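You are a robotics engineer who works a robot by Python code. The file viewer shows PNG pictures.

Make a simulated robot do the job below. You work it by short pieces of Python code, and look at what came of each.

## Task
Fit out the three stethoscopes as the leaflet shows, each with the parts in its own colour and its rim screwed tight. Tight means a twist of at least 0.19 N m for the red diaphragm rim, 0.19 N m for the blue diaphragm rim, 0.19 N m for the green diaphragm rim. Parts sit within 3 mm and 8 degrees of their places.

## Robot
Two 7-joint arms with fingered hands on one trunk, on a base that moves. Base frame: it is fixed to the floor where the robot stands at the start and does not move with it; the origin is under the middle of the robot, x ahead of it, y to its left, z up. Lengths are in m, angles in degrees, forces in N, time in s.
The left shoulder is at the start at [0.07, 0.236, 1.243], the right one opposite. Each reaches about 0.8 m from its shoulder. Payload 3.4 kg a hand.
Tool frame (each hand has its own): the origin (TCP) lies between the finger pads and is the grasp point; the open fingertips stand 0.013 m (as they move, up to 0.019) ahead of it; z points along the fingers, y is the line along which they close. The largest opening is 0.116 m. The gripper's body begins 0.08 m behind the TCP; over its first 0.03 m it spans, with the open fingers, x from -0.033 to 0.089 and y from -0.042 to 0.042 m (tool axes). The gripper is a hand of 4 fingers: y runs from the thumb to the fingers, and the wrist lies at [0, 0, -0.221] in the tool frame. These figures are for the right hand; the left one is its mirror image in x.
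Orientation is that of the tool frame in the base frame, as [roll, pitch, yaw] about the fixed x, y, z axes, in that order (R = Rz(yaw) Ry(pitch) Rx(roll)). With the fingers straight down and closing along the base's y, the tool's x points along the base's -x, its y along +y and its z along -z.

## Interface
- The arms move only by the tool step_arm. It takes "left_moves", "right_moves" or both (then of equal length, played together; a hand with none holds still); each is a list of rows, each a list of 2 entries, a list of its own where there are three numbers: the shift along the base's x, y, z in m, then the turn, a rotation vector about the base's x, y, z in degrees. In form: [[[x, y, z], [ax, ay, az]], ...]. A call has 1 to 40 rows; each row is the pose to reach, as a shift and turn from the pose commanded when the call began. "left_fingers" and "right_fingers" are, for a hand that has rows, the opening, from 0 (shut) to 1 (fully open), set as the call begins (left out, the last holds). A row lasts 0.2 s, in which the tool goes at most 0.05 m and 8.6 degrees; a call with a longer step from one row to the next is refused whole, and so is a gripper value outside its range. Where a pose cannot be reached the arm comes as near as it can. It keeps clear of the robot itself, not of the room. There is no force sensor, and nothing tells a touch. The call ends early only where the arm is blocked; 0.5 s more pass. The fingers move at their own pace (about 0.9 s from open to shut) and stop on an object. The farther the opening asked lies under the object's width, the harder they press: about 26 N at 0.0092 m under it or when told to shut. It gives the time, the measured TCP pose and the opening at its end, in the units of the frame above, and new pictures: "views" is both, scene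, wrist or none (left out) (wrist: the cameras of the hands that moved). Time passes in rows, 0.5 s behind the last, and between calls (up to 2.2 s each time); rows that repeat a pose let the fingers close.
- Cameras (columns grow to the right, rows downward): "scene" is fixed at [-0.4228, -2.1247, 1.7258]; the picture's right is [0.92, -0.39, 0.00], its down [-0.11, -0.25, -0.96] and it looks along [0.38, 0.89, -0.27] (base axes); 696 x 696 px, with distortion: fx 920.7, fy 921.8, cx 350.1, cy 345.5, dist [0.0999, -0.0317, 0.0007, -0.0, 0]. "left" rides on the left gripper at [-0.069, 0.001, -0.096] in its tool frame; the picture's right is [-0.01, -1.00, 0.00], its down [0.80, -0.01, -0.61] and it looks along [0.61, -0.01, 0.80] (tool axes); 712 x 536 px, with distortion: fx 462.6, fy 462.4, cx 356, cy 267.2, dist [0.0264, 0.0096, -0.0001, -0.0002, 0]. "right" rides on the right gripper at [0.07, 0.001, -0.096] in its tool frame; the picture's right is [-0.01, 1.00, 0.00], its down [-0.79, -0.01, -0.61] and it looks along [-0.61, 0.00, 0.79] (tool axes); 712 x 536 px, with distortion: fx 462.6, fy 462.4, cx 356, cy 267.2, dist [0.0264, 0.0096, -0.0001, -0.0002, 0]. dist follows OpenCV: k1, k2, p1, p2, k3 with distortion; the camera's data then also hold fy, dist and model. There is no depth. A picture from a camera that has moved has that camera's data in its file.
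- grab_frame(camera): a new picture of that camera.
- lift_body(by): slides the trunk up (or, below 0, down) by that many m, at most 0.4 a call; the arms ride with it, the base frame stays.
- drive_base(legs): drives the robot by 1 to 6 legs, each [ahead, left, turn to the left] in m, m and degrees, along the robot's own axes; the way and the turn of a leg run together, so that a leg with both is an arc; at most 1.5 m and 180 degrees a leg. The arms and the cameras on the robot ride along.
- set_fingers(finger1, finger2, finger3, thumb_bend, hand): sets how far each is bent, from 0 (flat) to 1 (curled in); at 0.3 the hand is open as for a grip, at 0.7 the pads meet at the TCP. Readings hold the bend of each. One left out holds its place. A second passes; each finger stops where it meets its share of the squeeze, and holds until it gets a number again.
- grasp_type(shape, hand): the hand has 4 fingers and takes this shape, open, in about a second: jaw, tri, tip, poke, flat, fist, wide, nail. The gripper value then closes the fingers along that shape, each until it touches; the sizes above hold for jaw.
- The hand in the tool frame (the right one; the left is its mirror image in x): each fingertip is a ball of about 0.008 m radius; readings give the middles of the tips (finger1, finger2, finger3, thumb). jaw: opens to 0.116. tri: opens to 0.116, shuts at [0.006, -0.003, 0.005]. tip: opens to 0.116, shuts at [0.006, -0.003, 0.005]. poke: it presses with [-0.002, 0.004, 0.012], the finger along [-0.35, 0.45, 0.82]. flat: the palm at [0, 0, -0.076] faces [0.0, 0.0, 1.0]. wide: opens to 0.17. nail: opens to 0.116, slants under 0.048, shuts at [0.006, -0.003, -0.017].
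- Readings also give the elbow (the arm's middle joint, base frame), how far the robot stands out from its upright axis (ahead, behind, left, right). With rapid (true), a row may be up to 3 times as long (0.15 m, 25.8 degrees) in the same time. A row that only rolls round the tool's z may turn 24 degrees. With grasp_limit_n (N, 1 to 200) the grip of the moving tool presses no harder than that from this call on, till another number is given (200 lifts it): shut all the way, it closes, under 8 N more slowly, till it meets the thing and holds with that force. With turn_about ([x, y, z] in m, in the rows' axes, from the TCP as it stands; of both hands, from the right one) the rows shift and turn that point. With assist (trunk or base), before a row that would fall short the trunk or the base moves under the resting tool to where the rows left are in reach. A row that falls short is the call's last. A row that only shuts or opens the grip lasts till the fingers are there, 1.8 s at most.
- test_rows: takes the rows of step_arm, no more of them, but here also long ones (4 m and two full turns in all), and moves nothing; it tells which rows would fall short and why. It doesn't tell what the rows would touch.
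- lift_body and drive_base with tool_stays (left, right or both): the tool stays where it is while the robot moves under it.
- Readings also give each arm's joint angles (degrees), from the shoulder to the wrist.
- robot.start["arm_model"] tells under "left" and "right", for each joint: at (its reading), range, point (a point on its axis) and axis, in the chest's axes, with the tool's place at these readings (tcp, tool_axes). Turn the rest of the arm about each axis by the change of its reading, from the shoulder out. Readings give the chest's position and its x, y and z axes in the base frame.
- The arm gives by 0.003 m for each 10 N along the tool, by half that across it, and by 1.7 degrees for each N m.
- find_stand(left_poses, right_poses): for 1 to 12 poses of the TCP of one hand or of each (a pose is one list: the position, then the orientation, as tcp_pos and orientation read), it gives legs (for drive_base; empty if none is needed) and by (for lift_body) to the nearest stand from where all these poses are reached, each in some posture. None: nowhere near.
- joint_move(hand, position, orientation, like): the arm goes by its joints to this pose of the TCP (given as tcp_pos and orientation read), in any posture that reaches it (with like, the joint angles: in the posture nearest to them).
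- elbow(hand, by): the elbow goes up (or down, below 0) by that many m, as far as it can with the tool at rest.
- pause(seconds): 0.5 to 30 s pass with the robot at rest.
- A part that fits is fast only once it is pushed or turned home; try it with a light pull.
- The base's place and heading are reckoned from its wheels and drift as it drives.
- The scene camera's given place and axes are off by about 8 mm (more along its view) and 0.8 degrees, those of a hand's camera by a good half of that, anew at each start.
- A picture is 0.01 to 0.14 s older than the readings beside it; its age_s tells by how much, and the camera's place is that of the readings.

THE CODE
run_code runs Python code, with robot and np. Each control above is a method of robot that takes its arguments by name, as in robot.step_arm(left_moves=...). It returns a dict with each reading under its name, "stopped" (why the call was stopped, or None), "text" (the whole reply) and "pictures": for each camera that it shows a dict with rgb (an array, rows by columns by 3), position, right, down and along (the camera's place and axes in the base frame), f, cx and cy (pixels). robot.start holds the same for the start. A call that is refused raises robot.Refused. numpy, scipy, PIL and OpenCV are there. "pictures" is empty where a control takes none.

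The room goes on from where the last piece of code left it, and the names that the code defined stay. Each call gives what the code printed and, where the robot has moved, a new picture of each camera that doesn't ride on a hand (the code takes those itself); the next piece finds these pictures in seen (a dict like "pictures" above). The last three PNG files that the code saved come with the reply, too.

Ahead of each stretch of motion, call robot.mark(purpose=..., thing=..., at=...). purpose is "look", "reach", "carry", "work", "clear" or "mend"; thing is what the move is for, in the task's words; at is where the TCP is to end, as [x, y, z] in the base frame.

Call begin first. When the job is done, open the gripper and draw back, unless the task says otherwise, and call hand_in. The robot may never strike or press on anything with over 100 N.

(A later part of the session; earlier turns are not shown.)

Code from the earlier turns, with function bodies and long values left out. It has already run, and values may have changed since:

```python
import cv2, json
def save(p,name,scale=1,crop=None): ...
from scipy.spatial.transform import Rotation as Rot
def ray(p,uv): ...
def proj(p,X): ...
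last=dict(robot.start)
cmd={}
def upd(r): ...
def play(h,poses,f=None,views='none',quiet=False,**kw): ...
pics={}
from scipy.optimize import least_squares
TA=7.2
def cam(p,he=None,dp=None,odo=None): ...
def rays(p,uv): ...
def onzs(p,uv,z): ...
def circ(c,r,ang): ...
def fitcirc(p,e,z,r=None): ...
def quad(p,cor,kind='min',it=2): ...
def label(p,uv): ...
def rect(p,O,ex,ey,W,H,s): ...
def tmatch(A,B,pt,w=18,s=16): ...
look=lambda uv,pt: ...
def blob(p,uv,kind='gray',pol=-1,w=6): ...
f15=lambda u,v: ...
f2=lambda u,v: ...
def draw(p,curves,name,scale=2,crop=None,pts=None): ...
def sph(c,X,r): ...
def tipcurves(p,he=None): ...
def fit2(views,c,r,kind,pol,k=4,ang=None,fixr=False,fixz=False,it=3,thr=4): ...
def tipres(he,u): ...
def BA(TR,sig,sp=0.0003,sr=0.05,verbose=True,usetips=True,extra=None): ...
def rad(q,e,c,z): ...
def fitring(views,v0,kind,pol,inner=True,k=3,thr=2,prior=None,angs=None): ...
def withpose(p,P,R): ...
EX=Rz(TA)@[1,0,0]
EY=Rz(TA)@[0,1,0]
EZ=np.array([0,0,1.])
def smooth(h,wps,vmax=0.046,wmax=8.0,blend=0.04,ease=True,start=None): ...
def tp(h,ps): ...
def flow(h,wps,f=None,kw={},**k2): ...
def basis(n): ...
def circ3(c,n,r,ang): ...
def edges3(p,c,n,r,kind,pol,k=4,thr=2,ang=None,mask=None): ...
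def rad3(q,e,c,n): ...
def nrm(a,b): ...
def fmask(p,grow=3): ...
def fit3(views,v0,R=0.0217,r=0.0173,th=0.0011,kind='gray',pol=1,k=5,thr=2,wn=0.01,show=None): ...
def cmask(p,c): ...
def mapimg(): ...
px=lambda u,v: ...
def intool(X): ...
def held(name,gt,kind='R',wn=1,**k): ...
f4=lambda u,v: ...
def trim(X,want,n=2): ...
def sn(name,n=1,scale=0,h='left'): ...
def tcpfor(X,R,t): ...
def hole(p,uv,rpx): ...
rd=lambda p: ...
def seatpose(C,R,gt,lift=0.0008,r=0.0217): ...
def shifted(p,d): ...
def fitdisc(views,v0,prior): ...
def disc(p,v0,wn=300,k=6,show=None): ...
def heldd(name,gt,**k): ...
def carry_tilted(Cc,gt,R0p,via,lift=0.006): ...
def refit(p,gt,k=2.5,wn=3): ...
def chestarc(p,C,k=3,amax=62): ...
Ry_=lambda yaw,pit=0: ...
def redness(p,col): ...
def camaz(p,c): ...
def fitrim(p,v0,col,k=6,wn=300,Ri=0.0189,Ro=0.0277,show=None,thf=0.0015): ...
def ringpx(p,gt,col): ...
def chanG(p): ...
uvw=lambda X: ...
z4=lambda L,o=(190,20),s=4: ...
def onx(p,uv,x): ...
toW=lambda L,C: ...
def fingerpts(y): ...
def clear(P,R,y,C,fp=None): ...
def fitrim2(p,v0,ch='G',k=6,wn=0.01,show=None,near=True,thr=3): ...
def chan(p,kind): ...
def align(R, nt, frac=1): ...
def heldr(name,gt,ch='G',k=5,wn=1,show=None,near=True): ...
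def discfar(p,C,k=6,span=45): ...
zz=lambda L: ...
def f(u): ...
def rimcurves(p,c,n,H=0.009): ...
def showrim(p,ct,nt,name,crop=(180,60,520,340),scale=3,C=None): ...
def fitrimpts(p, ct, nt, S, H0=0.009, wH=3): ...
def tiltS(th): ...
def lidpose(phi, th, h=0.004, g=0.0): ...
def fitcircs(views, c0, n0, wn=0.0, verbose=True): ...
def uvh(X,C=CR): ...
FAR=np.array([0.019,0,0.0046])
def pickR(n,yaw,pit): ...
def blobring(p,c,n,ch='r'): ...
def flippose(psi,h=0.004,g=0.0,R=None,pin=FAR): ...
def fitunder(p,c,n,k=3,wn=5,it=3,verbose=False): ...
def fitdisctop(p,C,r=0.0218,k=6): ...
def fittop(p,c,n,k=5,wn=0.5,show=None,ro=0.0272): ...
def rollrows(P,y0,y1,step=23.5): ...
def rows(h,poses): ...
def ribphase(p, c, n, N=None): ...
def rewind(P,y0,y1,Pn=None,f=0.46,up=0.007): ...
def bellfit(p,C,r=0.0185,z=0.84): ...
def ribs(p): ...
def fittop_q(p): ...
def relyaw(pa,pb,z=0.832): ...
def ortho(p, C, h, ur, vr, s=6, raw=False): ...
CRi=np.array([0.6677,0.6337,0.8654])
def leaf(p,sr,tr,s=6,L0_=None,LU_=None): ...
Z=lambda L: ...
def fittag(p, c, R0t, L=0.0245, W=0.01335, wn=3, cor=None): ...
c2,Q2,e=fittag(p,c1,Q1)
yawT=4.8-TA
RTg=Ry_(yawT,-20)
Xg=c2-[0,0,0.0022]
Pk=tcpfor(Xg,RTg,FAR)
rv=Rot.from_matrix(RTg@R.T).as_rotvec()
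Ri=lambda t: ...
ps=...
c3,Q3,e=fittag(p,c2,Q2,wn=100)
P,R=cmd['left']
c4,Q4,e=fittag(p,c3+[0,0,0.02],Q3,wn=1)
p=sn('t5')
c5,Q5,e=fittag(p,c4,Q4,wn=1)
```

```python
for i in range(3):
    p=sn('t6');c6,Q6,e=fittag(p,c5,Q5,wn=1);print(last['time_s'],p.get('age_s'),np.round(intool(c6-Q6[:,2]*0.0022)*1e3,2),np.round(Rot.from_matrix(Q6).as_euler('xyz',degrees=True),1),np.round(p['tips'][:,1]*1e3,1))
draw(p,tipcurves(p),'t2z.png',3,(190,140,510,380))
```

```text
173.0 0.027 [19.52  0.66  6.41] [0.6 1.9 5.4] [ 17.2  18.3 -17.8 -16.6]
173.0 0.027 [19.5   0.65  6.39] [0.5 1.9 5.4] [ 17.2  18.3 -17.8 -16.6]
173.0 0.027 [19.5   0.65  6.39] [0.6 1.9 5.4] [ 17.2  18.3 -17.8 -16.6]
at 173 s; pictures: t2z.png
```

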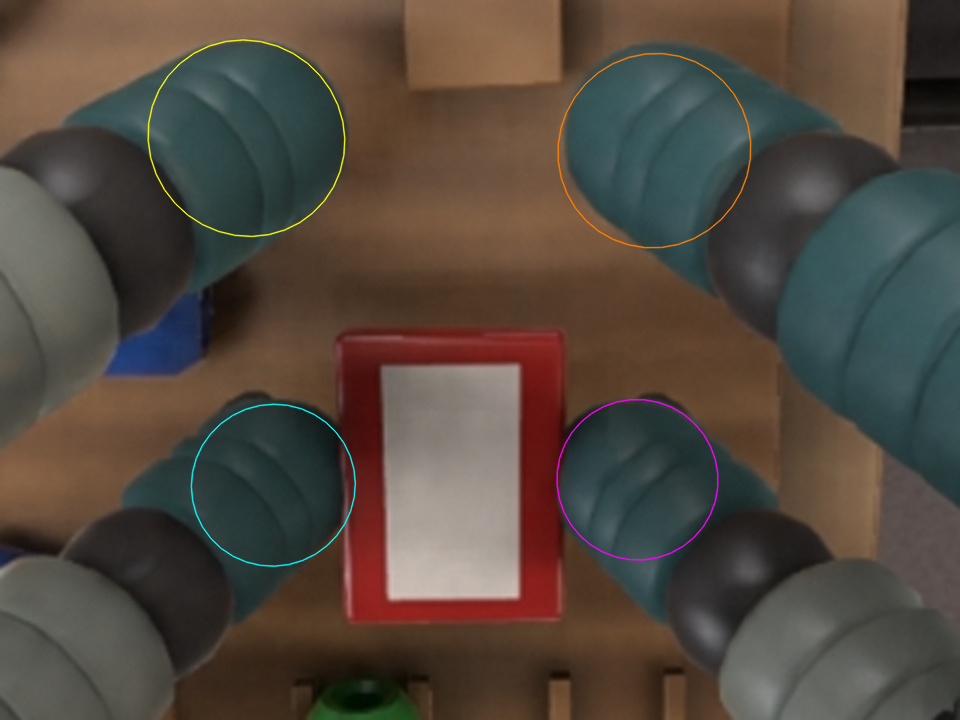

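```python
P,R=cmd['left'];lt=intool(c6);Qt=R.T@Q6
RPl=Ry_(-0.6,-20)
Xl=CRi-EX*0.0845+EY*0.0005;Xl[2]=0.890
Pp=Xl-RPl@lt
ps=smooth('left',[(np.r_[P[:2]+[0,0.015],0.912],R),(np.r_[Pp[:2]-[0,0.03],0.915],RPl),(Pp,RPl)],vmax=0.046,blend=0.03)
print(len(ps),tp('left',ps))
r=play('left',ps+[ps[-1]])
p=sn('t7',scale=1.5);print(p['tips'])
P,R=cmd['left']
c7,Q7,e=fittag(p,P+R@lt,R@Qt,wn=1);print(intool(c7-Q7[:,2]*0.0022)*1e3,np.round(Rot.from_matrix(Q7).as_euler('xyz',degrees=True),1),e,uvh(c7,CRi))
save(ortho(p,CRi,36,(-150,35),(-45,45),5),'c1.png')
```

```text
15 every row is in reach
left t=176.5 pos [0.5968 0.6238 0.9033] rpy [-179.8, 20.2, -173.7] err mm [-3.  -1.   2.8] deg [-0.16 -0.22 -0.37] w 0.0183 q [47.4, 118.6, -96.5, 92.1, -57.6, 27.1, -107.1] elb [0.303, 0.5233, 1.3116] stopped None
[[-0.0187  0.0172  0.0049]
 [ 0.019   0.0166  0.0048]
 [ 0.0189 -0.0178  0.0056]
 [-0.0178 -0.0166  0.005 ]]
[19.3257  0.429   6.572 ] [0.4 2.5 6.8] 0.05077963015088773 [-84.3   0.3  60.5]
at 177 s; pictures: scene, t7.png, c1.png
```

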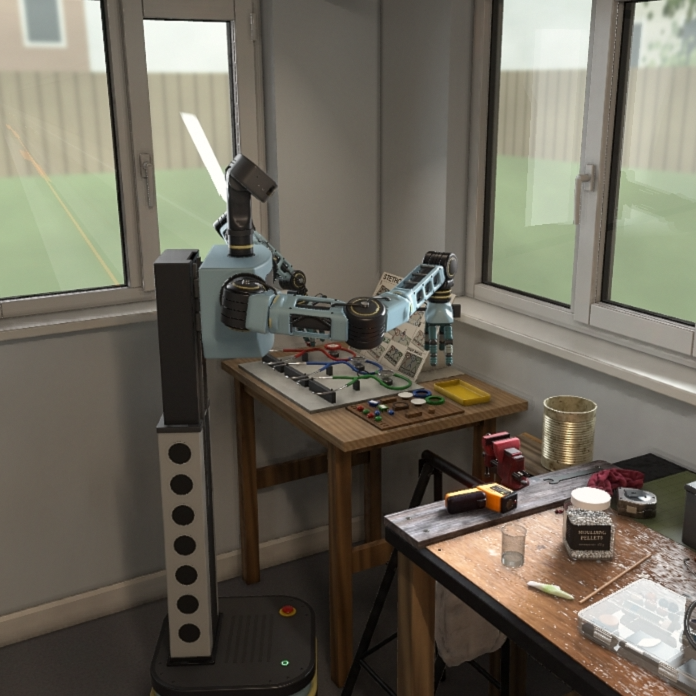

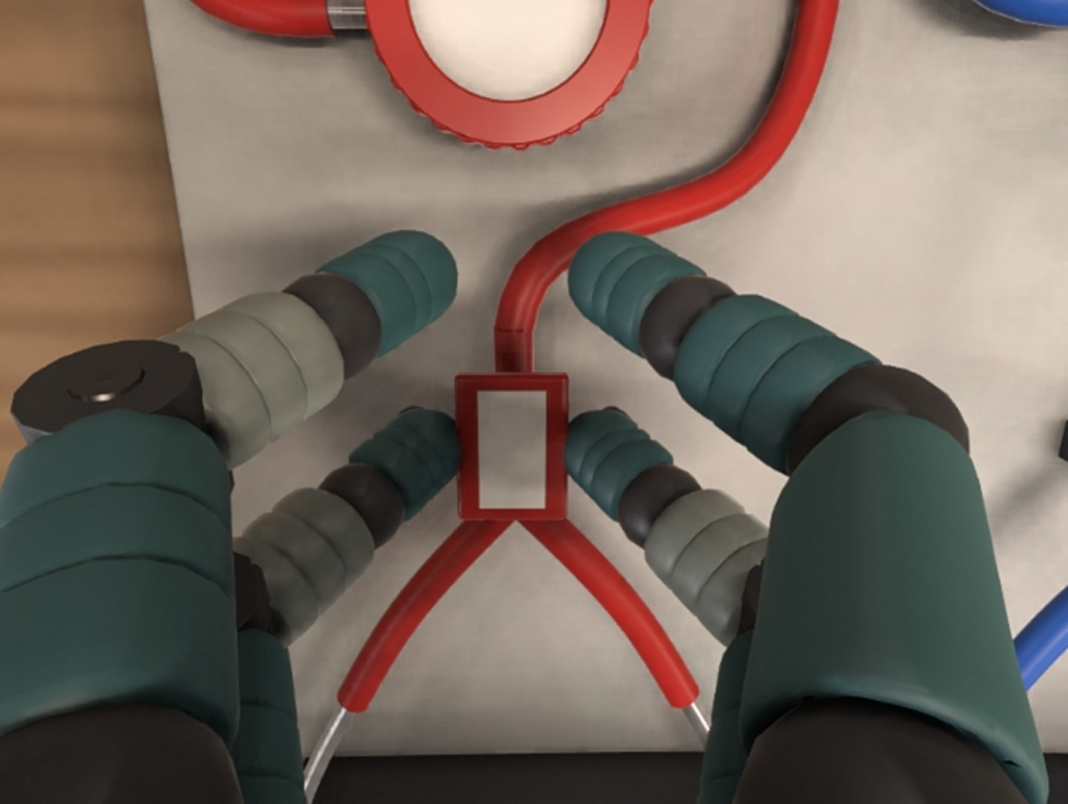

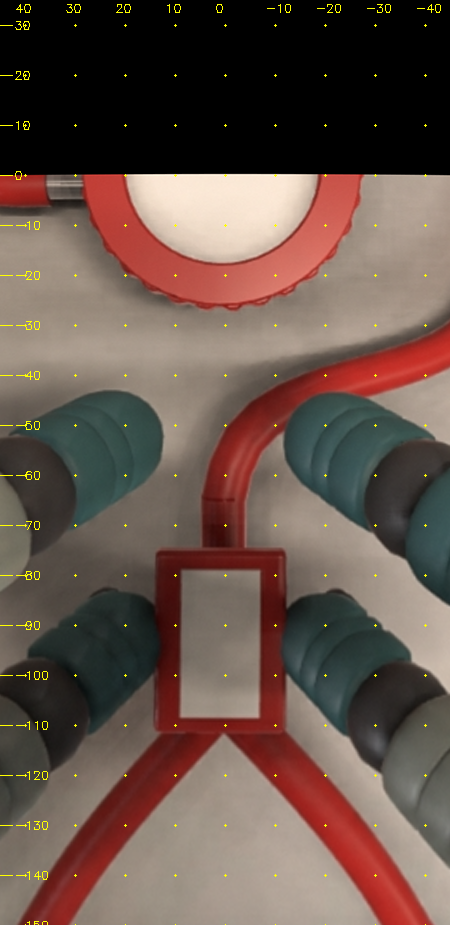

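```python
q=cam(p);print(uvh(q['position'],CRi))
def W_(C,u,v,h): return np.r_[C[:2],C[2]+(h-36)*1e-3]+EX*u*1e-3+EY*v*1e-3
eh=edges3(q,W_(CRi,0,0.5,35),EZ,0.019,'G',-1,8,8,ang=np.arange(0,360,3.))
eh=eh[eh[:,1]>3]
s_=least_squares(lambda u:(rad(q,eh,u[:2],u[2])-0.019)*1000,W_(CRi,0,0.5,35),loss='cauchy',f_scale=.15,x_scale=1e-3);print('hole lower edge',uvh(s_.x,CRi),len(eh),np.median(np.abs(s_.fun)))
for h in(36,33,30):
    Xs=onzs(q,np.array([[352,708],[685,703],[513,331]])/1.5-0.17,CRi[2]+(h-36)*1e-3);print(h,[uvh(x,CRi).tolist() for x in Xs])
save(p,'c1.png',4,(200,150,490,500))
```

```text
[-34.9  -3.6 189.3]
hole lower edge [ 1.2  0.6 38.8] 59 0.020895310639323234
36 [[-166.0, 44.0, 36.0], [-165.1, -44.0, 36.0], [-65.0, 0.4, 36.0]]
33 [[-168.5, 44.9, 33.0], [-167.7, -44.8, 33.0], [-65.6, 0.5, 33.0]]
30 [[-171.1, 45.8, 30.0], [-170.2, -45.6, 30.0], [-66.2, 0.5, 30.0]]
at 177 s; pictures: c1.png
```

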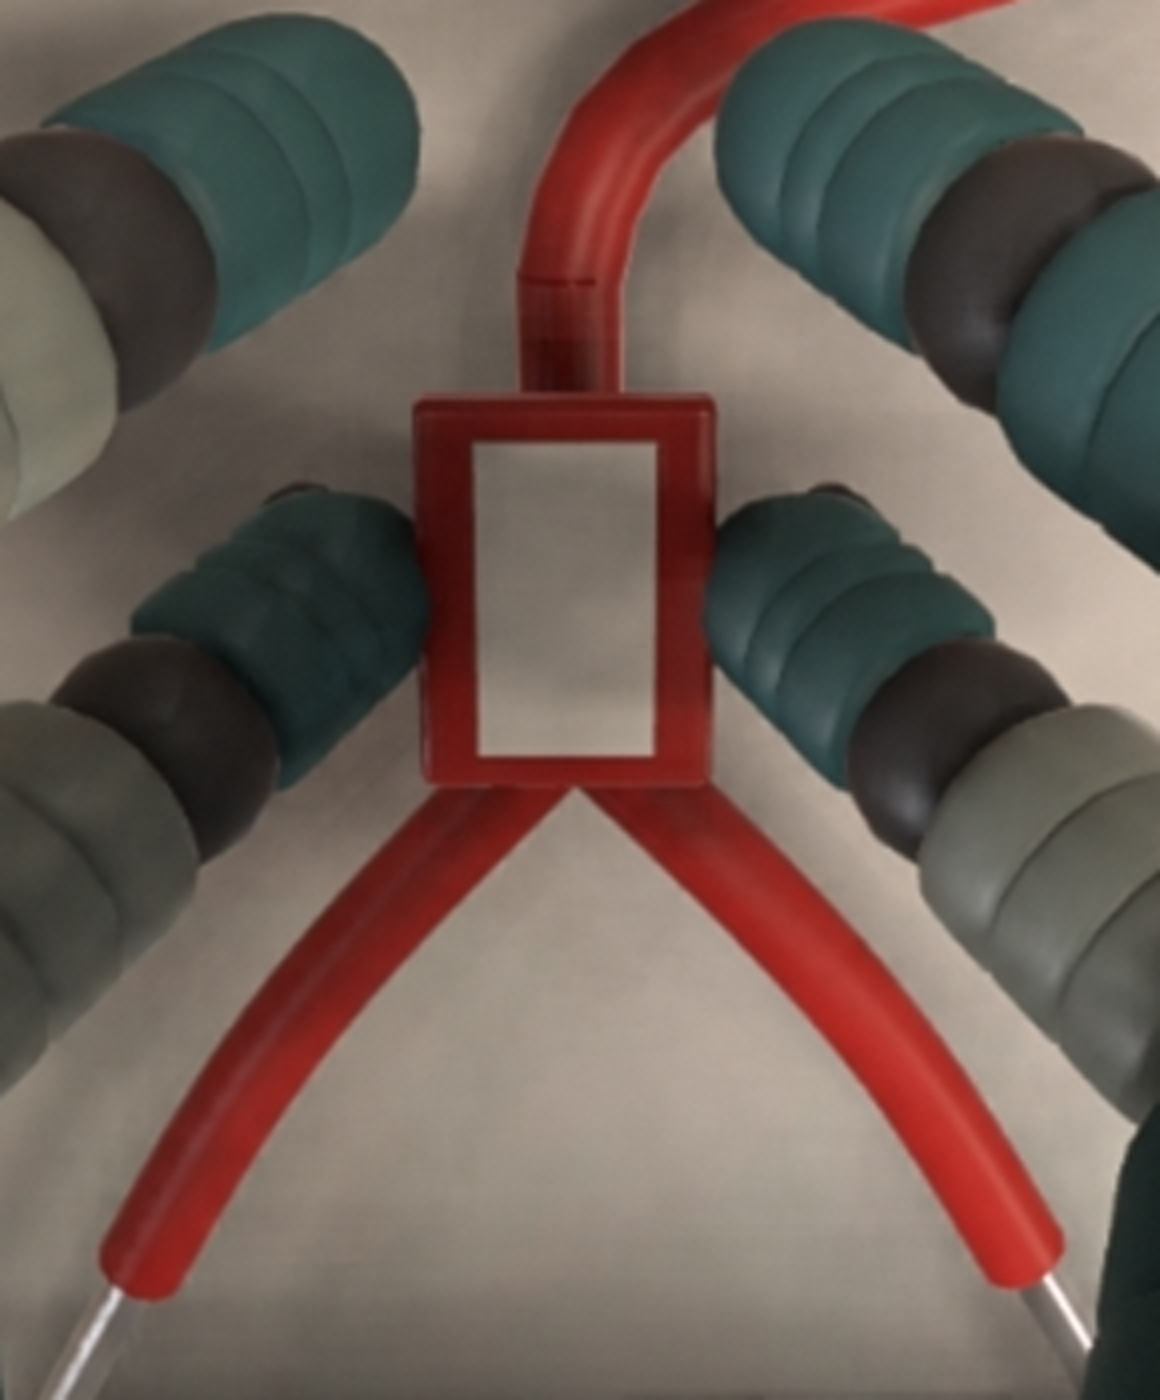

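```python
def chestof(k):
    c,n=fittop_q(pics[k]);return np.r_[c[:2],c[2]]
for k,top in(('h2',43.6),('h7',42.7),('h3',43.5),('h8',42.6)):
    c=chestof(k);q=cam(pics[k]);G=chan(pics[k],'r')
    col=G[190:262,690:705].mean(1);t=(col.max()+col.min())/2;ii=np.nonzero(col>t)[0]
    y0=190+ii[0]-(col[ii[0]]-t)/(col[ii[0]]-col[ii[0]-1]);y1=190+ii[-1]+(col[ii[-1]]-t)/(col[ii[-1]]-col[ii[-1]+1])
    o,d0=ray(q,np.array([697,y0]));o,d1=ray(q,np.array([697,y1]));d=(d0+d1)/2
    t_=-((o-c)@EY)/(d@EY);X=o+t_*d
    a0=np.arctan2(d0@EY,-d0[2]);a1=np.arctan2(d1@EY,-d1[2]);dist=np.hypot((X-o)@EY,(X-o)[2])
    print(k,'tube axis under rim top mm',round((c[2]-X[2])*1e3,1),'u',round((X-c)@EX*1e3,1),'dia',round(abs(a1-a0)*dist*1e3,2))
c=chestof('i1');print(c)
save(np.hstack([ortho(pics['i1'],np.r_[c[:2],c[2]-0.0048],h,(-180,-40),(-45,45),5) for h in(33,36,39)]+[ortho(p,W_(CRi,1.2,0.6,35),36,(-180,-40),(-45,45),5)]),'c1.png')
```

```text
h2 tube axis under rim top mm 5.4 u -94.1 dia 8.51
h7 tube axis under rim top mm 4.2 u -93.8 dia 8.46
h3 tube axis under rim top mm 5.5 u -94.1 dia 8.54
h8 tube axis under rim top mm 4.2 u -93.0 dia 8.39
[0.6682 0.6332 0.8711]
at 177 s; pictures: c1.png
```

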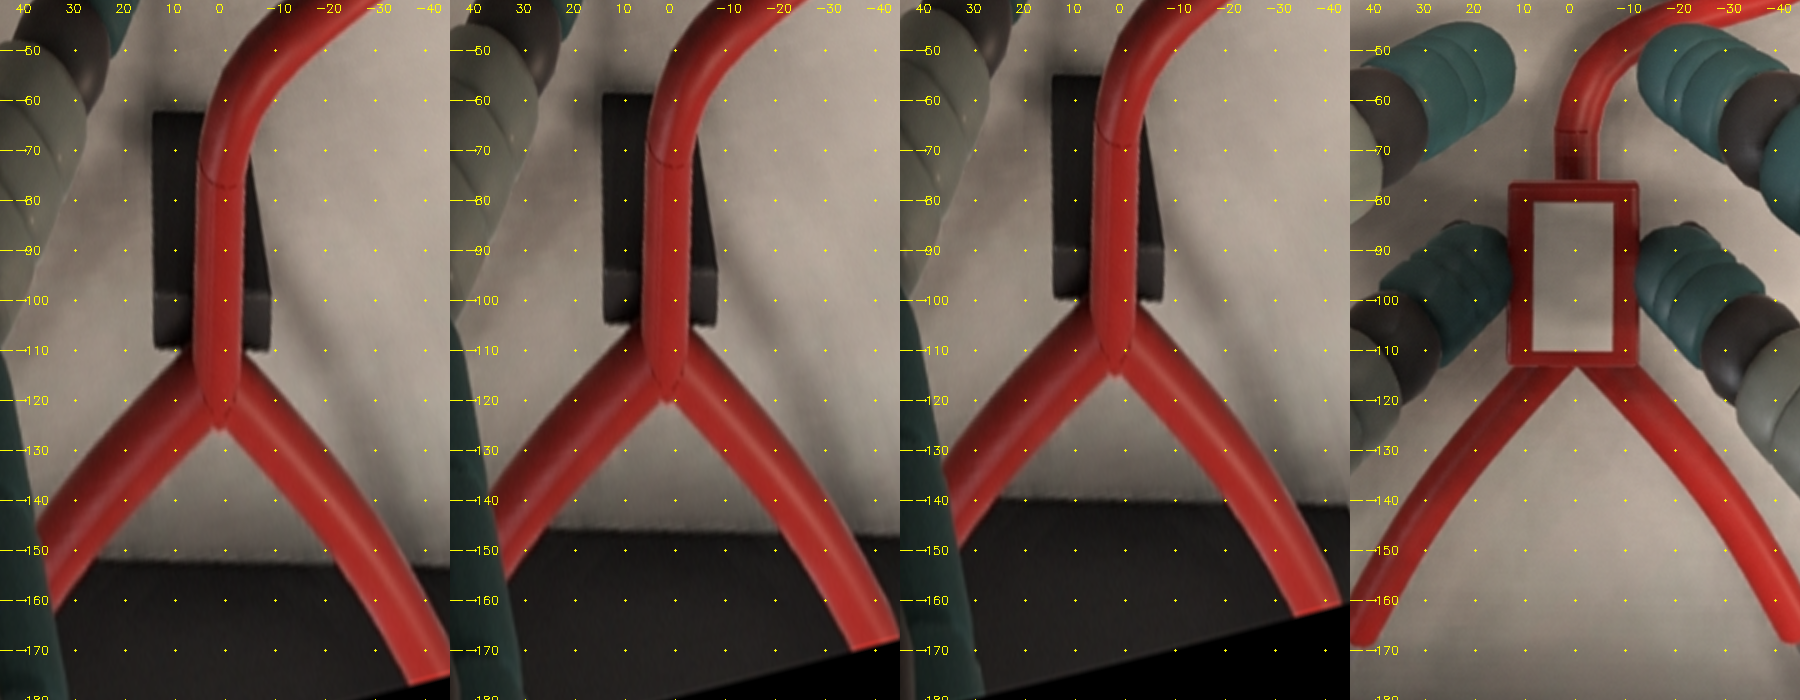

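```python
P,R=cmd['left'];lt=intool(c7);Qt=R.T@Q7
CT=W_(CRi,1.2,0.4,36)
Pa=W_(CT,-83.8,0,53)-R@lt;Pb=W_(CT,-83.8,0,45)-R@lt
r=play('left',[(Pa,R),((Pa+Pb)/2,R),(Pb,R),(Pb,R)])
p=sn('t8');print(p['tips'])
P,R=cmd['left']
c8,Q8,e=fittag(p,P+R@lt,R@Qt,wn=1);print(intool(c8-Q8[:,2]*0.0022)*1e3,np.round(Rot.from_matrix(Q8).as_euler('xyz',degrees=True),1),e,uvh(c8,CT))
save(p,'c1.png',3,(200,0,490,420))
```

```text
left t=178.3 pos [0.598  0.6244 0.8853] rpy [-179.9, 20.2, -173.7] err mm [-3.5 -0.8  0.3] deg [-0.07 -0.21 -0.33] w 0.0179 q [47.8, 115.8, -98.7, 90.1, -56.9, 25.0, -107.7] elb [0.3163, 0.5261, 1.3032] stopped None
[[-0.0187  0.0172  0.0049]
 [ 0.019   0.0166  0.0048]
 [ 0.0189 -0.0178  0.0056]
 [-0.0178 -0.0166  0.005 ]]
[18.9707  0.1288  6.491 ] [0.5 1.8 6.9] 0.10421140468468819 [-83.5  -0.3  45.2]
at 178 s; pictures: scene, c1.png
```

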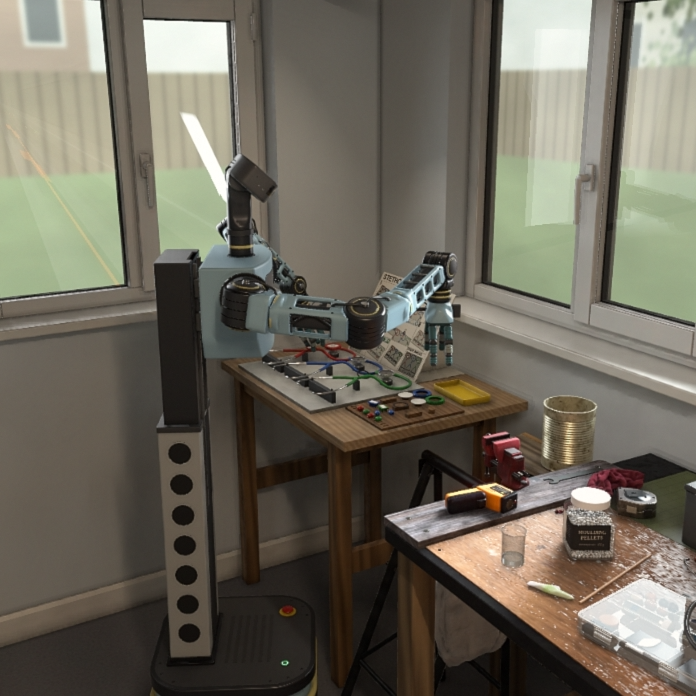

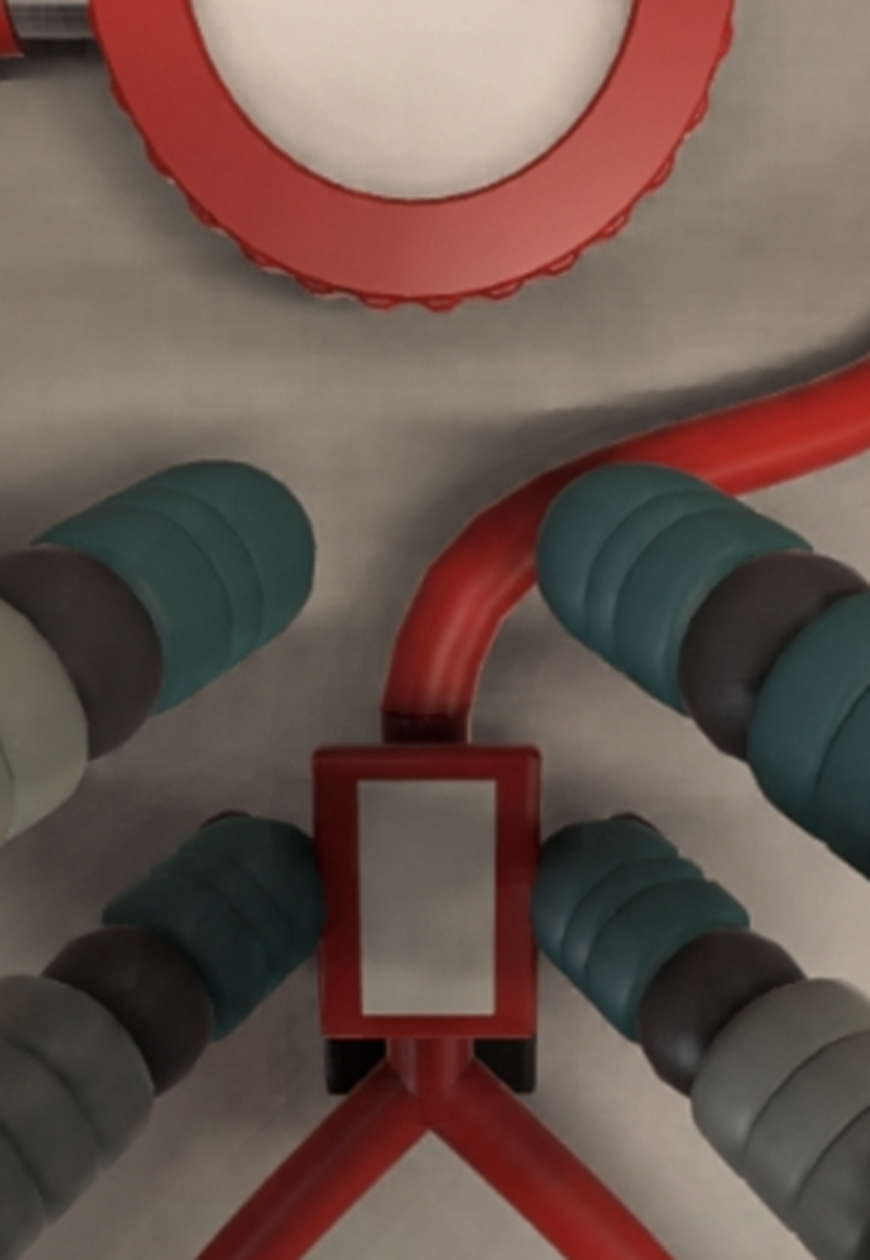

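```python
def rimref(p,C):
    q=cam(p);eh=edges3(q,W_(C,0,0,38.8),EZ,0.019,'G',-1,10,8,ang=np.arange(0,360,3.),mask=fmask(p));eh=eh[eh[:,1]>3]
    s_=least_squares(lambda u:(rad(q,eh,u[:2],u[2])-0.019)*1000,W_(C,0,0,38.8),loss='cauchy',f_scale=.15,x_scale=1e-3)
    return s_.x-[0,0,0.0028],np.median(np.abs(s_.fun))
C8,e=rimref(p,CT);print(uvh(C8,CT),e,'tag',uvh(c8,C8))
r=play('left',[(P-[0,0,0.0035],R)]*2)
p=sn('t9');print(p['tips'])
P,R=cmd['left']
c9,Q9,e=fittag(p,P+R@lt,R@Qt,wn=1);print(intool(c9-Q9[:,2]*0.0022)*1e3,np.round(Rot.from_matrix(Q9).as_euler('xyz',degrees=True),1),e,uvh(c9,CT))
C9,e=rimref(p,CT);print(uvh(C9,CT),e,'tag',uvh(c9,C9))
save(p,'c1.png',3,(200,0,490,420))
```

```text
[-0.3  0.2 38.2] 0.01799517941773396 tag [-83.3  -0.5  43. ]
left t=178.9 pos [0.5977 0.625  0.8842] rpy [-179.9, 20.2, -173.7] err mm [-3.8 -0.2  2.7] deg [-0.07 -0.21 -0.33] w 0.018 q [47.8, 115.4, -98.9, 89.8, -56.9, 24.8, -107.7] elb [0.3194, 0.5271, 1.2997] stopped None
[[-0.0187  0.0172  0.0049]
 [ 0.019   0.0166  0.0048]
 [ 0.0189 -0.0178  0.0056]
 [-0.0178 -0.0166  0.005 ]]
[18.9142  0.2225  5.6898] [0.6 0.8 7.2] 0.008892911882307803 [-83.8  -0.2  42.5]
[-0.7  0.4 36.7] 0.01797308944061736 tag [-83.1  -0.6  41.8]
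at 179 s; pictures: scene, c1.png
```

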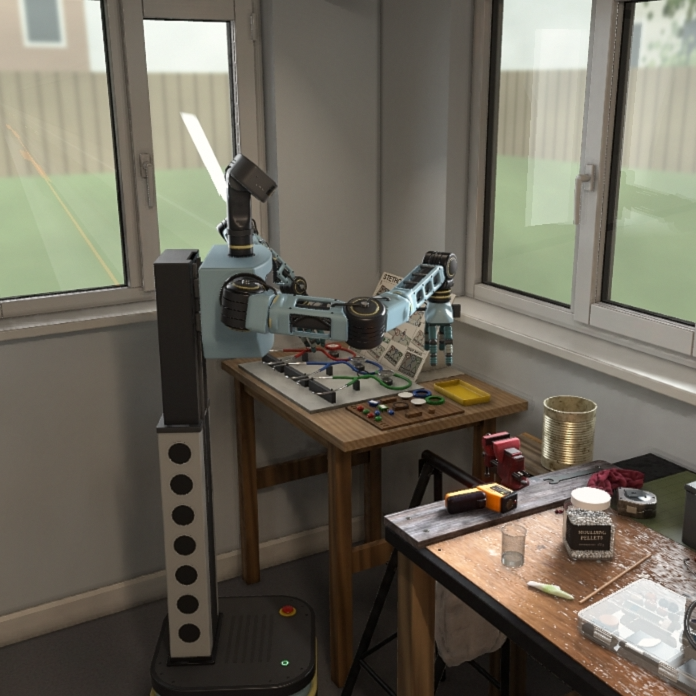

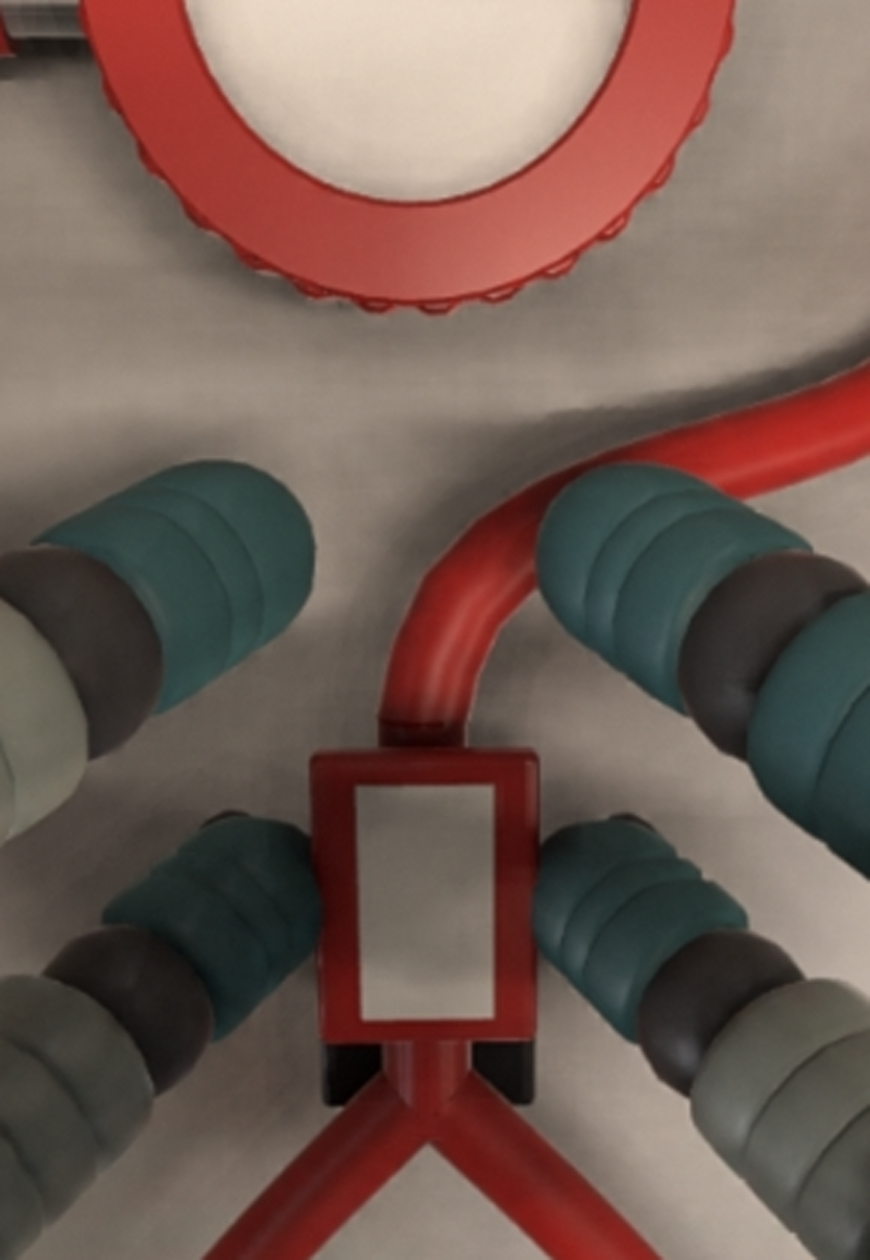

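```python
robot.mark(purpose='work',thing='red name tag',at=(P-[0,0,0.004]).round(4).tolist())
r=play('left',[(P,R),(P,R),(P-[0,0,0.002],R),(P-[0,0,0.004],R),(P-[0,0,0.004],R)],0.07,grasp_limit_n=12)
p=sn('t10');print(p['tips'])
P,R=cmd['left']
def tagrep(p,c,Q,C):
    c,Q,e=fittag(p,c,Q,wn=1);C_,e2=rimref(p,C)
    print('in tool',np.round(intool(c-Q[:,2]*0.0022)*1e3,2),'rpy',np.round(Rot.from_matrix(Q).as_euler('xyz',degrees=True),1),'frame',uvh(C_,C),'tag',uvh(c,C_),round(e,2));return c,Q
c10,Q10=tagrep(p,c9,Q9,CT)
save(p,'c1.png',3,(200,0,490,420))
```

```text
left t=185.3 pos [0.5987 0.6258 0.8783] rpy [-179.9, 20.2, -173.7] err mm [-2.8  0.6  0.8] deg [-0.07 -0.21 -0.33] w 0.0146 q [48.3, 114.7, -100.0, 89.2, -56.3, 24.3, -108.4] elb [0.3195, 0.528, 1.2962] stopped None
[[-0.019   0.0037 -0.0004]
 [ 0.0189  0.0133  0.0038]
 [ 0.0189 -0.0138  0.0033]
 [-0.0183 -0.0085  0.0008]]
in tool [17.88 -0.34 -1.92] rpy [ 0.9 -1.   6.6] frame [-0.2 -0.6 38.2] tag [-85.3  -0.2  43.8] 0.03
at 185 s; pictures: scene, c1.png
```

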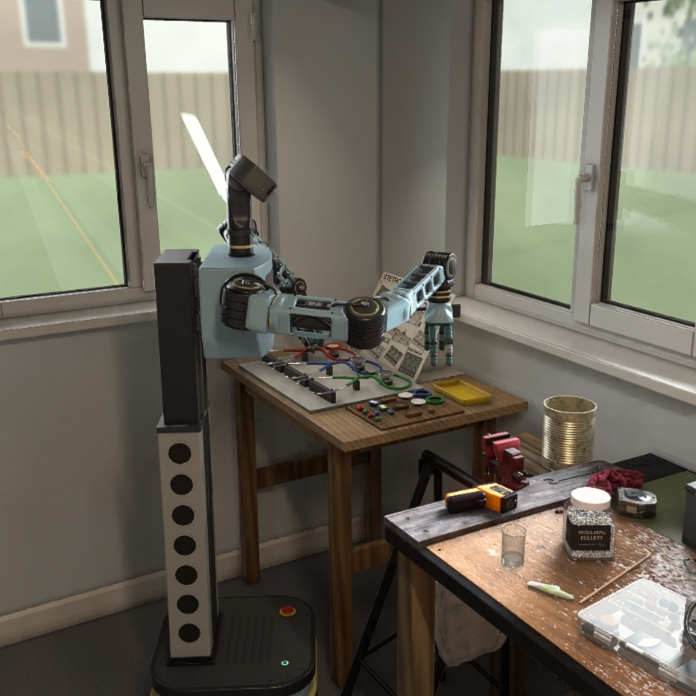

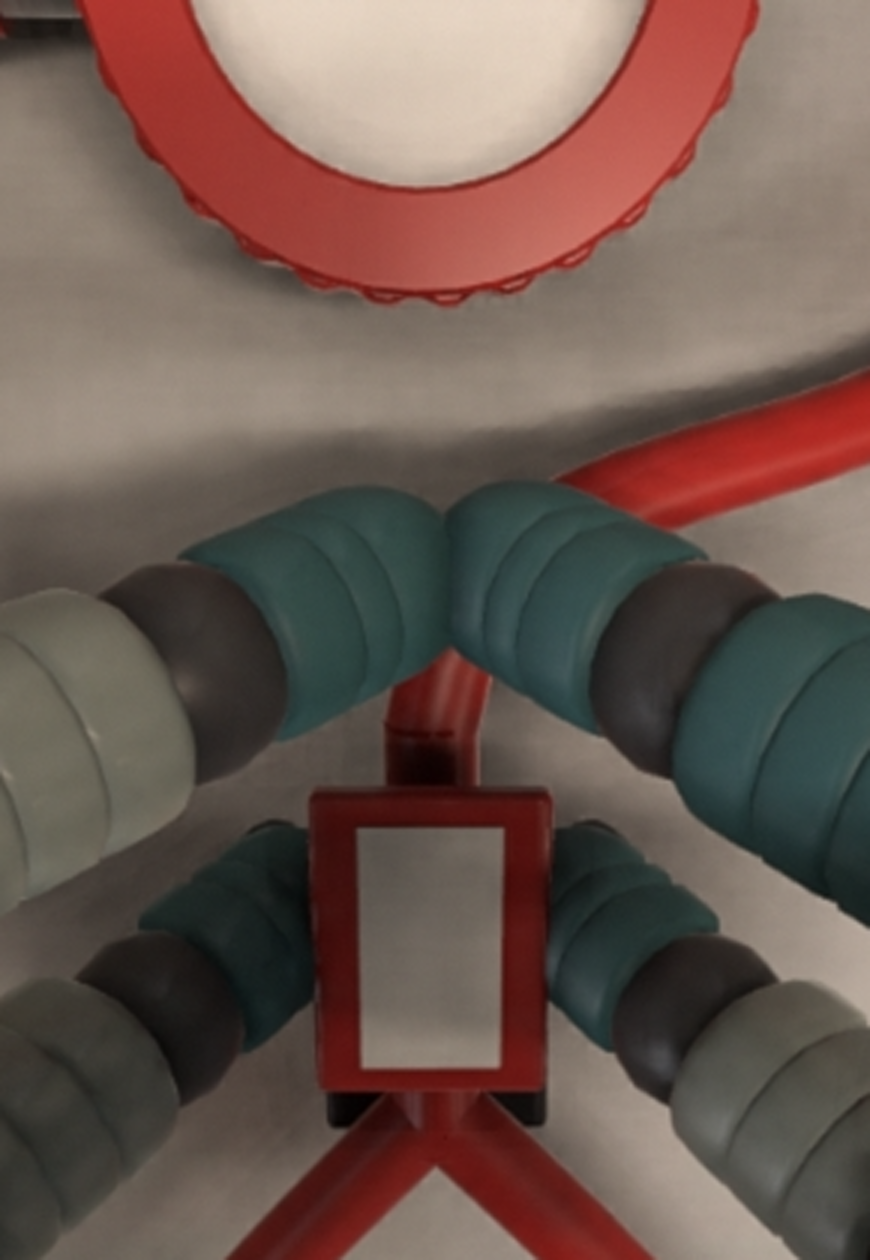

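```python
robot.mark(purpose='mend',thing='red name tag',at=(P+[0,0,0.021]).round(4).tolist())
r=play('left',[(P,R),(P+[0,0,0.009],R),(P+[0,0,0.021],R)],0.26)
p=sn('t11');print(p['tips'])
c11,Q11=tagrep(p,c10,Q10,CT)
save(p,'c1.png',3,(200,0,490,420))
```

```text
left t=187.2 pos [0.5988 0.626  0.8981] rpy [179.9, 20.0, -173.8] err mm [-2.7  0.8 -0.4] deg [ 0.09  0.01 -0.37] w 0.0299 q [47.2, 117.5, -96.8, 91.2, -57.3, 26.6, -107.3] elb [0.3113, 0.5247, 1.3104] stopped None
[[-0.0187  0.0227  0.0037]
 [ 0.0185  0.0233  0.0053]
 [ 0.0194 -0.0228  0.0051]
 [-0.019  -0.0226  0.0059]]
Traceback (most recent call last):
  File "code160", line 4, in <module>
    c11,Q11=tagrep(p,c10,Q10,CT)
            ~~~~~~^^^^^^^^^^^^^^
  File "code159", line 6, in tagrep
    c,Q,e=fittag(p,c,Q,wn=1);C_,e2=rimref(p,C)
          ~~~~~~^^^^^^^^^^^^
  File "code148", line 6, in fittag
    cor=label(p,proj(q,c)[0]) if cor is None else cor
        ~~~~~^^^^^^^^^^^^^^^^
  File "code17", line 65, in label
    return quad(p,a.reshape(4,2))
                  ~~~~~~~~~^^^^^
ValueError: cannot reshape array of size 10 into shape (4,2)
at 187 s; pictures: scene
```

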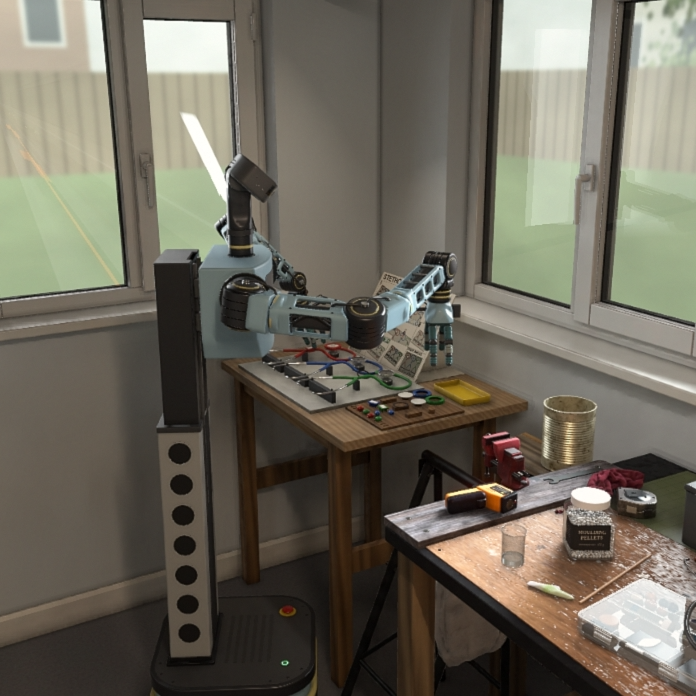

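```python
save(p,'c1.png',1.5)
```

```text
at 187 s; pictures: c1.png
```

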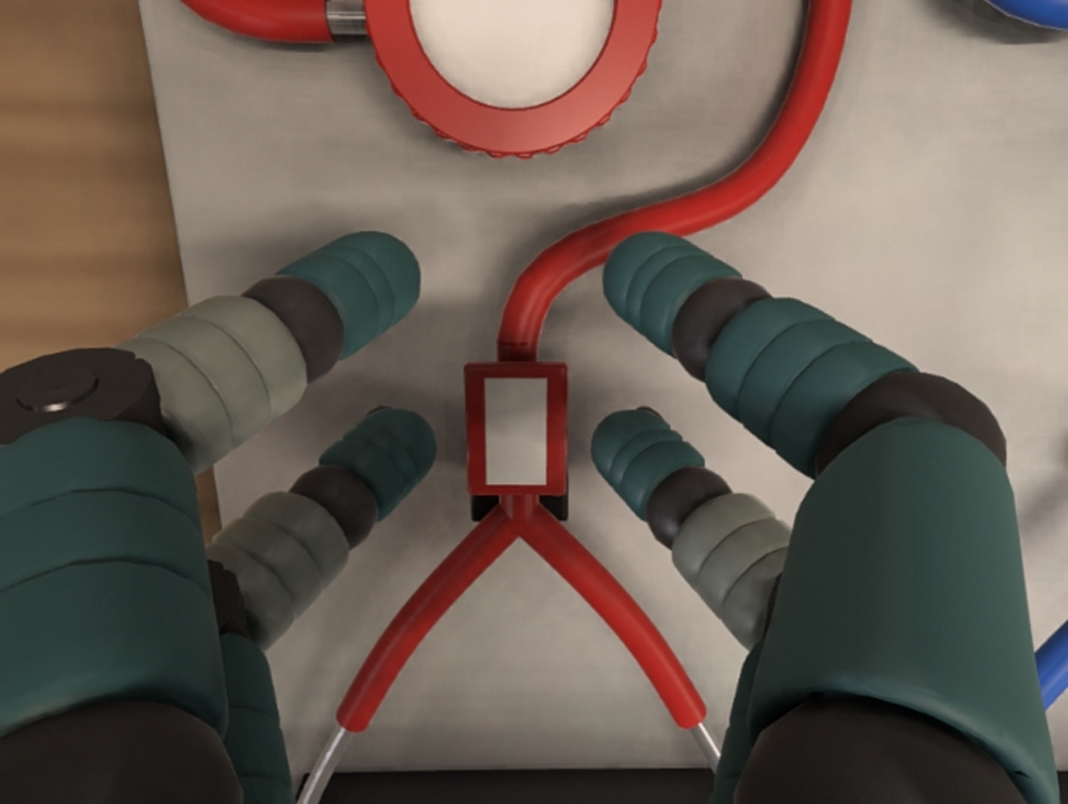

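```python
def label(p,uv,half=40):
    F=chan(p,'min'); u,v=int(round(uv[0])),int(round(uv[1])); im=p['rgb'].astype(float)
    sat=(im.max(2)-im.min(2))/(im.max(2)+1)
    m=((F>F[v,u]*0.6)&(sat<0.35)).astype(np.uint8);m=cv2.morphologyEx(m,cv2.MORPH_OPEN,np.ones((3,3)))
    n,lab=cv2.connectedComponents(m,connectivity=4); mm=(lab==lab[v,u]).astype(np.uint8)
    c=cv2.convexHull(max(cv2.findContours(mm,cv2.RETR_EXTERNAL,cv2.CHAIN_APPROX_NONE)[0],key=len))
    for eps in np.arange(1,12,.5):
        a=cv2.approxPolyDP(c,eps,True)
        if len(a)==4:break
    return quad(p,a.reshape(4,2))
print(proj(cam(p),c10),c10)
c11,Q11=tagrep(p,c10,Q10,CT)
```

```text
[[344.4108 291.2337]] [0.5841 0.6228 0.8754]
in tool [25.62 -0.07 20.04] rpy [-1.   1.9  6.9] frame [-0.3 -0.5 38.6] tag [-84.9   0.1  41.1] 0.01
at 187 s; pictures: none, as the robot has not moved
```

```python
P,R=cmd['left']
Xb=c11+[0,0,0.008]
print((P+R@FAR-Xb)*1e3)
robot.mark(purpose='work',thing='red name tag',at=tcpfor(Xb,R,FAR).round(4).tolist())
ps=[(tcpfor(Xb+[0,0,d],R,FAR),R) for d in(0.007,0.001,-0.004,-0.008,-0.0081)]
r=play('left',ps,0.02,grasp_limit_n=12)
p=sn('t12');print(p['tips'])
C_,e=rimref(p,CT);print(uvh(C_,CT))
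save(p,'c1.png',3,(200,0,490,420))
```

```text
[0.8639 0.132  6.5726]
left t=189.7 pos [0.598  0.6259 0.8959] rpy [179.4, 20.1, -173.8] err mm [-2.6  0.9 12.1] deg [ 0.57 -0.04 -0.19] w 0.0032 q [47.1, 116.3, -97.2, 89.8, -57.1, 26.3, -107.5] elb [0.3164, 0.526, 1.3075] stopped None
[[-0.0189  0.0091  0.0047]
 [ 0.0195  0.0098  0.0038]
 [ 0.0195 -0.0078  0.0039]
 [-0.0195 -0.0087  0.005 ]]
[-1.1 -1.2 26.2]
at 190 s; pictures: scene, c1.png
```

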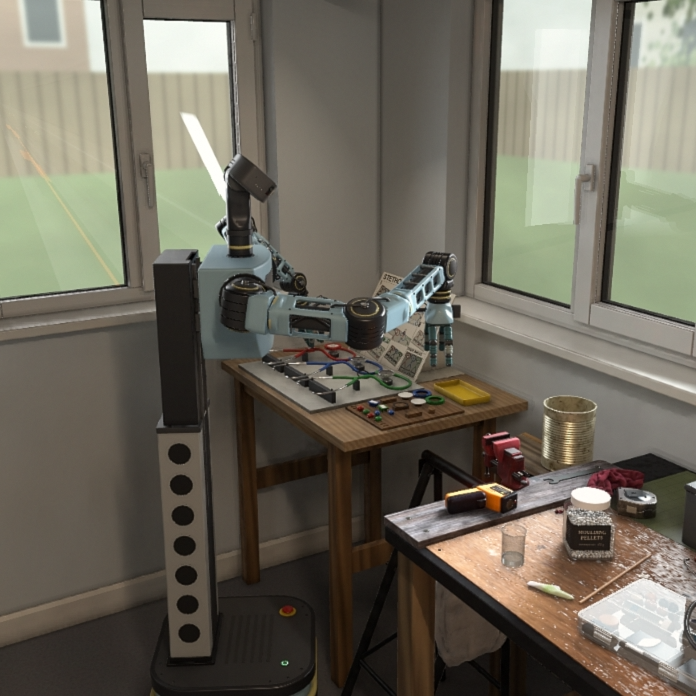

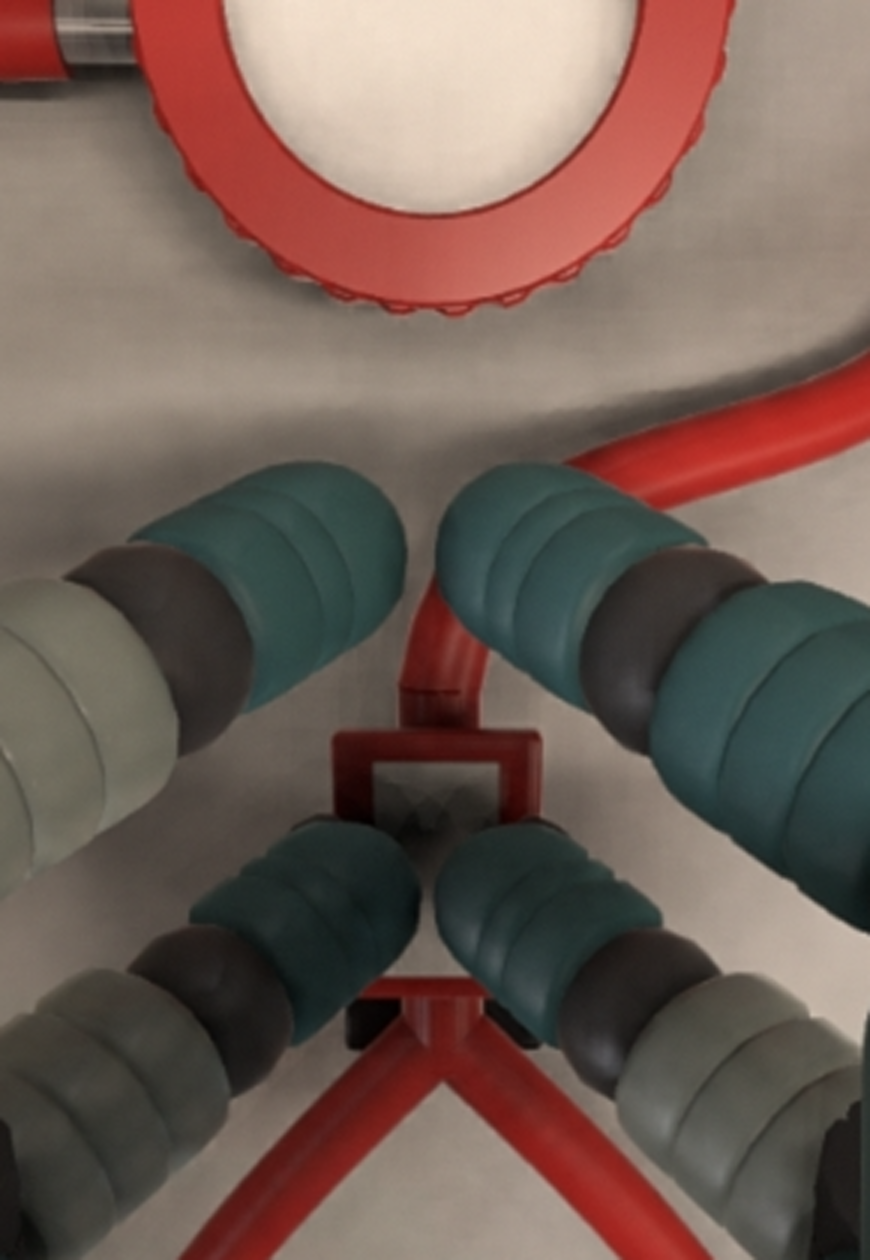

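```python
P,R=cmd['left']
r=play('left',[(P+[0,0,0.010],R),(P+[0,0,0.0165],R)])
r=play('left',[(P+[0,0,0.0145],R)],0.26)
p=sn('t13');print(p['tips'])
fittag.__defaults__=(0.024,0.01308,3,None)
for k in('t9','t10','t11','t13'):
    P_,R_=pics[k]['cmd'];c,Q,e=fittag(pics[k],c11,Q11,wn=1);C_,e2=rimref(pics[k],CT)
    print(k,'rpy',np.round(Rot.from_matrix(Q).as_euler('xyz',degrees=True),1),'frame',uvh(C_,CT),'tag',uvh(c,C_),round(e,2))
c13,Q13=c,Q
save(np.hstack([pics[k]['rgb'][0:420,230:460] for k in('t11','t13')]),'c1.png',3)
```

```text
left t=190.8 pos [0.5973 0.6255 0.9018] rpy [-179.9, 20.1, -173.7] err mm [-3.3  0.5  1.5] deg [-0.08 -0.11 -0.33] w 0.0012 q [46.9, 118.0, -96.3, 91.6, -57.1, 26.8, -107.3] elb [0.3068, 0.5253, 1.3113] stopped None
left t=191.6 pos [0.5972 0.625  0.8991] rpy [-179.9, 20.1, -173.7] err mm [-3.4 -0.   0.8] deg [-0.08 -0.11 -0.33] w 0.0288 q [47.0, 117.8, -96.7, 91.4, -57.0, 26.6, -107.5] elb [0.3072, 0.527, 1.3094] stopped None
[[-0.0192  0.0229  0.005 ]
 [ 0.0184  0.0231  0.0054]
 [ 0.0191 -0.0235  0.0051]
 [-0.0188 -0.0229  0.0055]]
t9 rpy [0.6 0.8 7.2] frame [-0.7  0.4 36.7] tag [-82.1  -0.7  44.4] 0.01
t10 rpy [ 0.9 -0.9  6.6] frame [-0.2 -0.6 38.2] tag [-84.3  -0.2  46.2] 0.03
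t11 rpy [-1.1  1.9  6.9] frame [-0.3 -0.5 38.6] tag [-83.8   0.   44. ] 0.01
t13 rpy [0.1 0.5 7. ] frame [-0.4 -0.7 37.7] tag [-83.8  -0.3  45.2] 0.05
at 192 s; pictures: scene, c1.png
```

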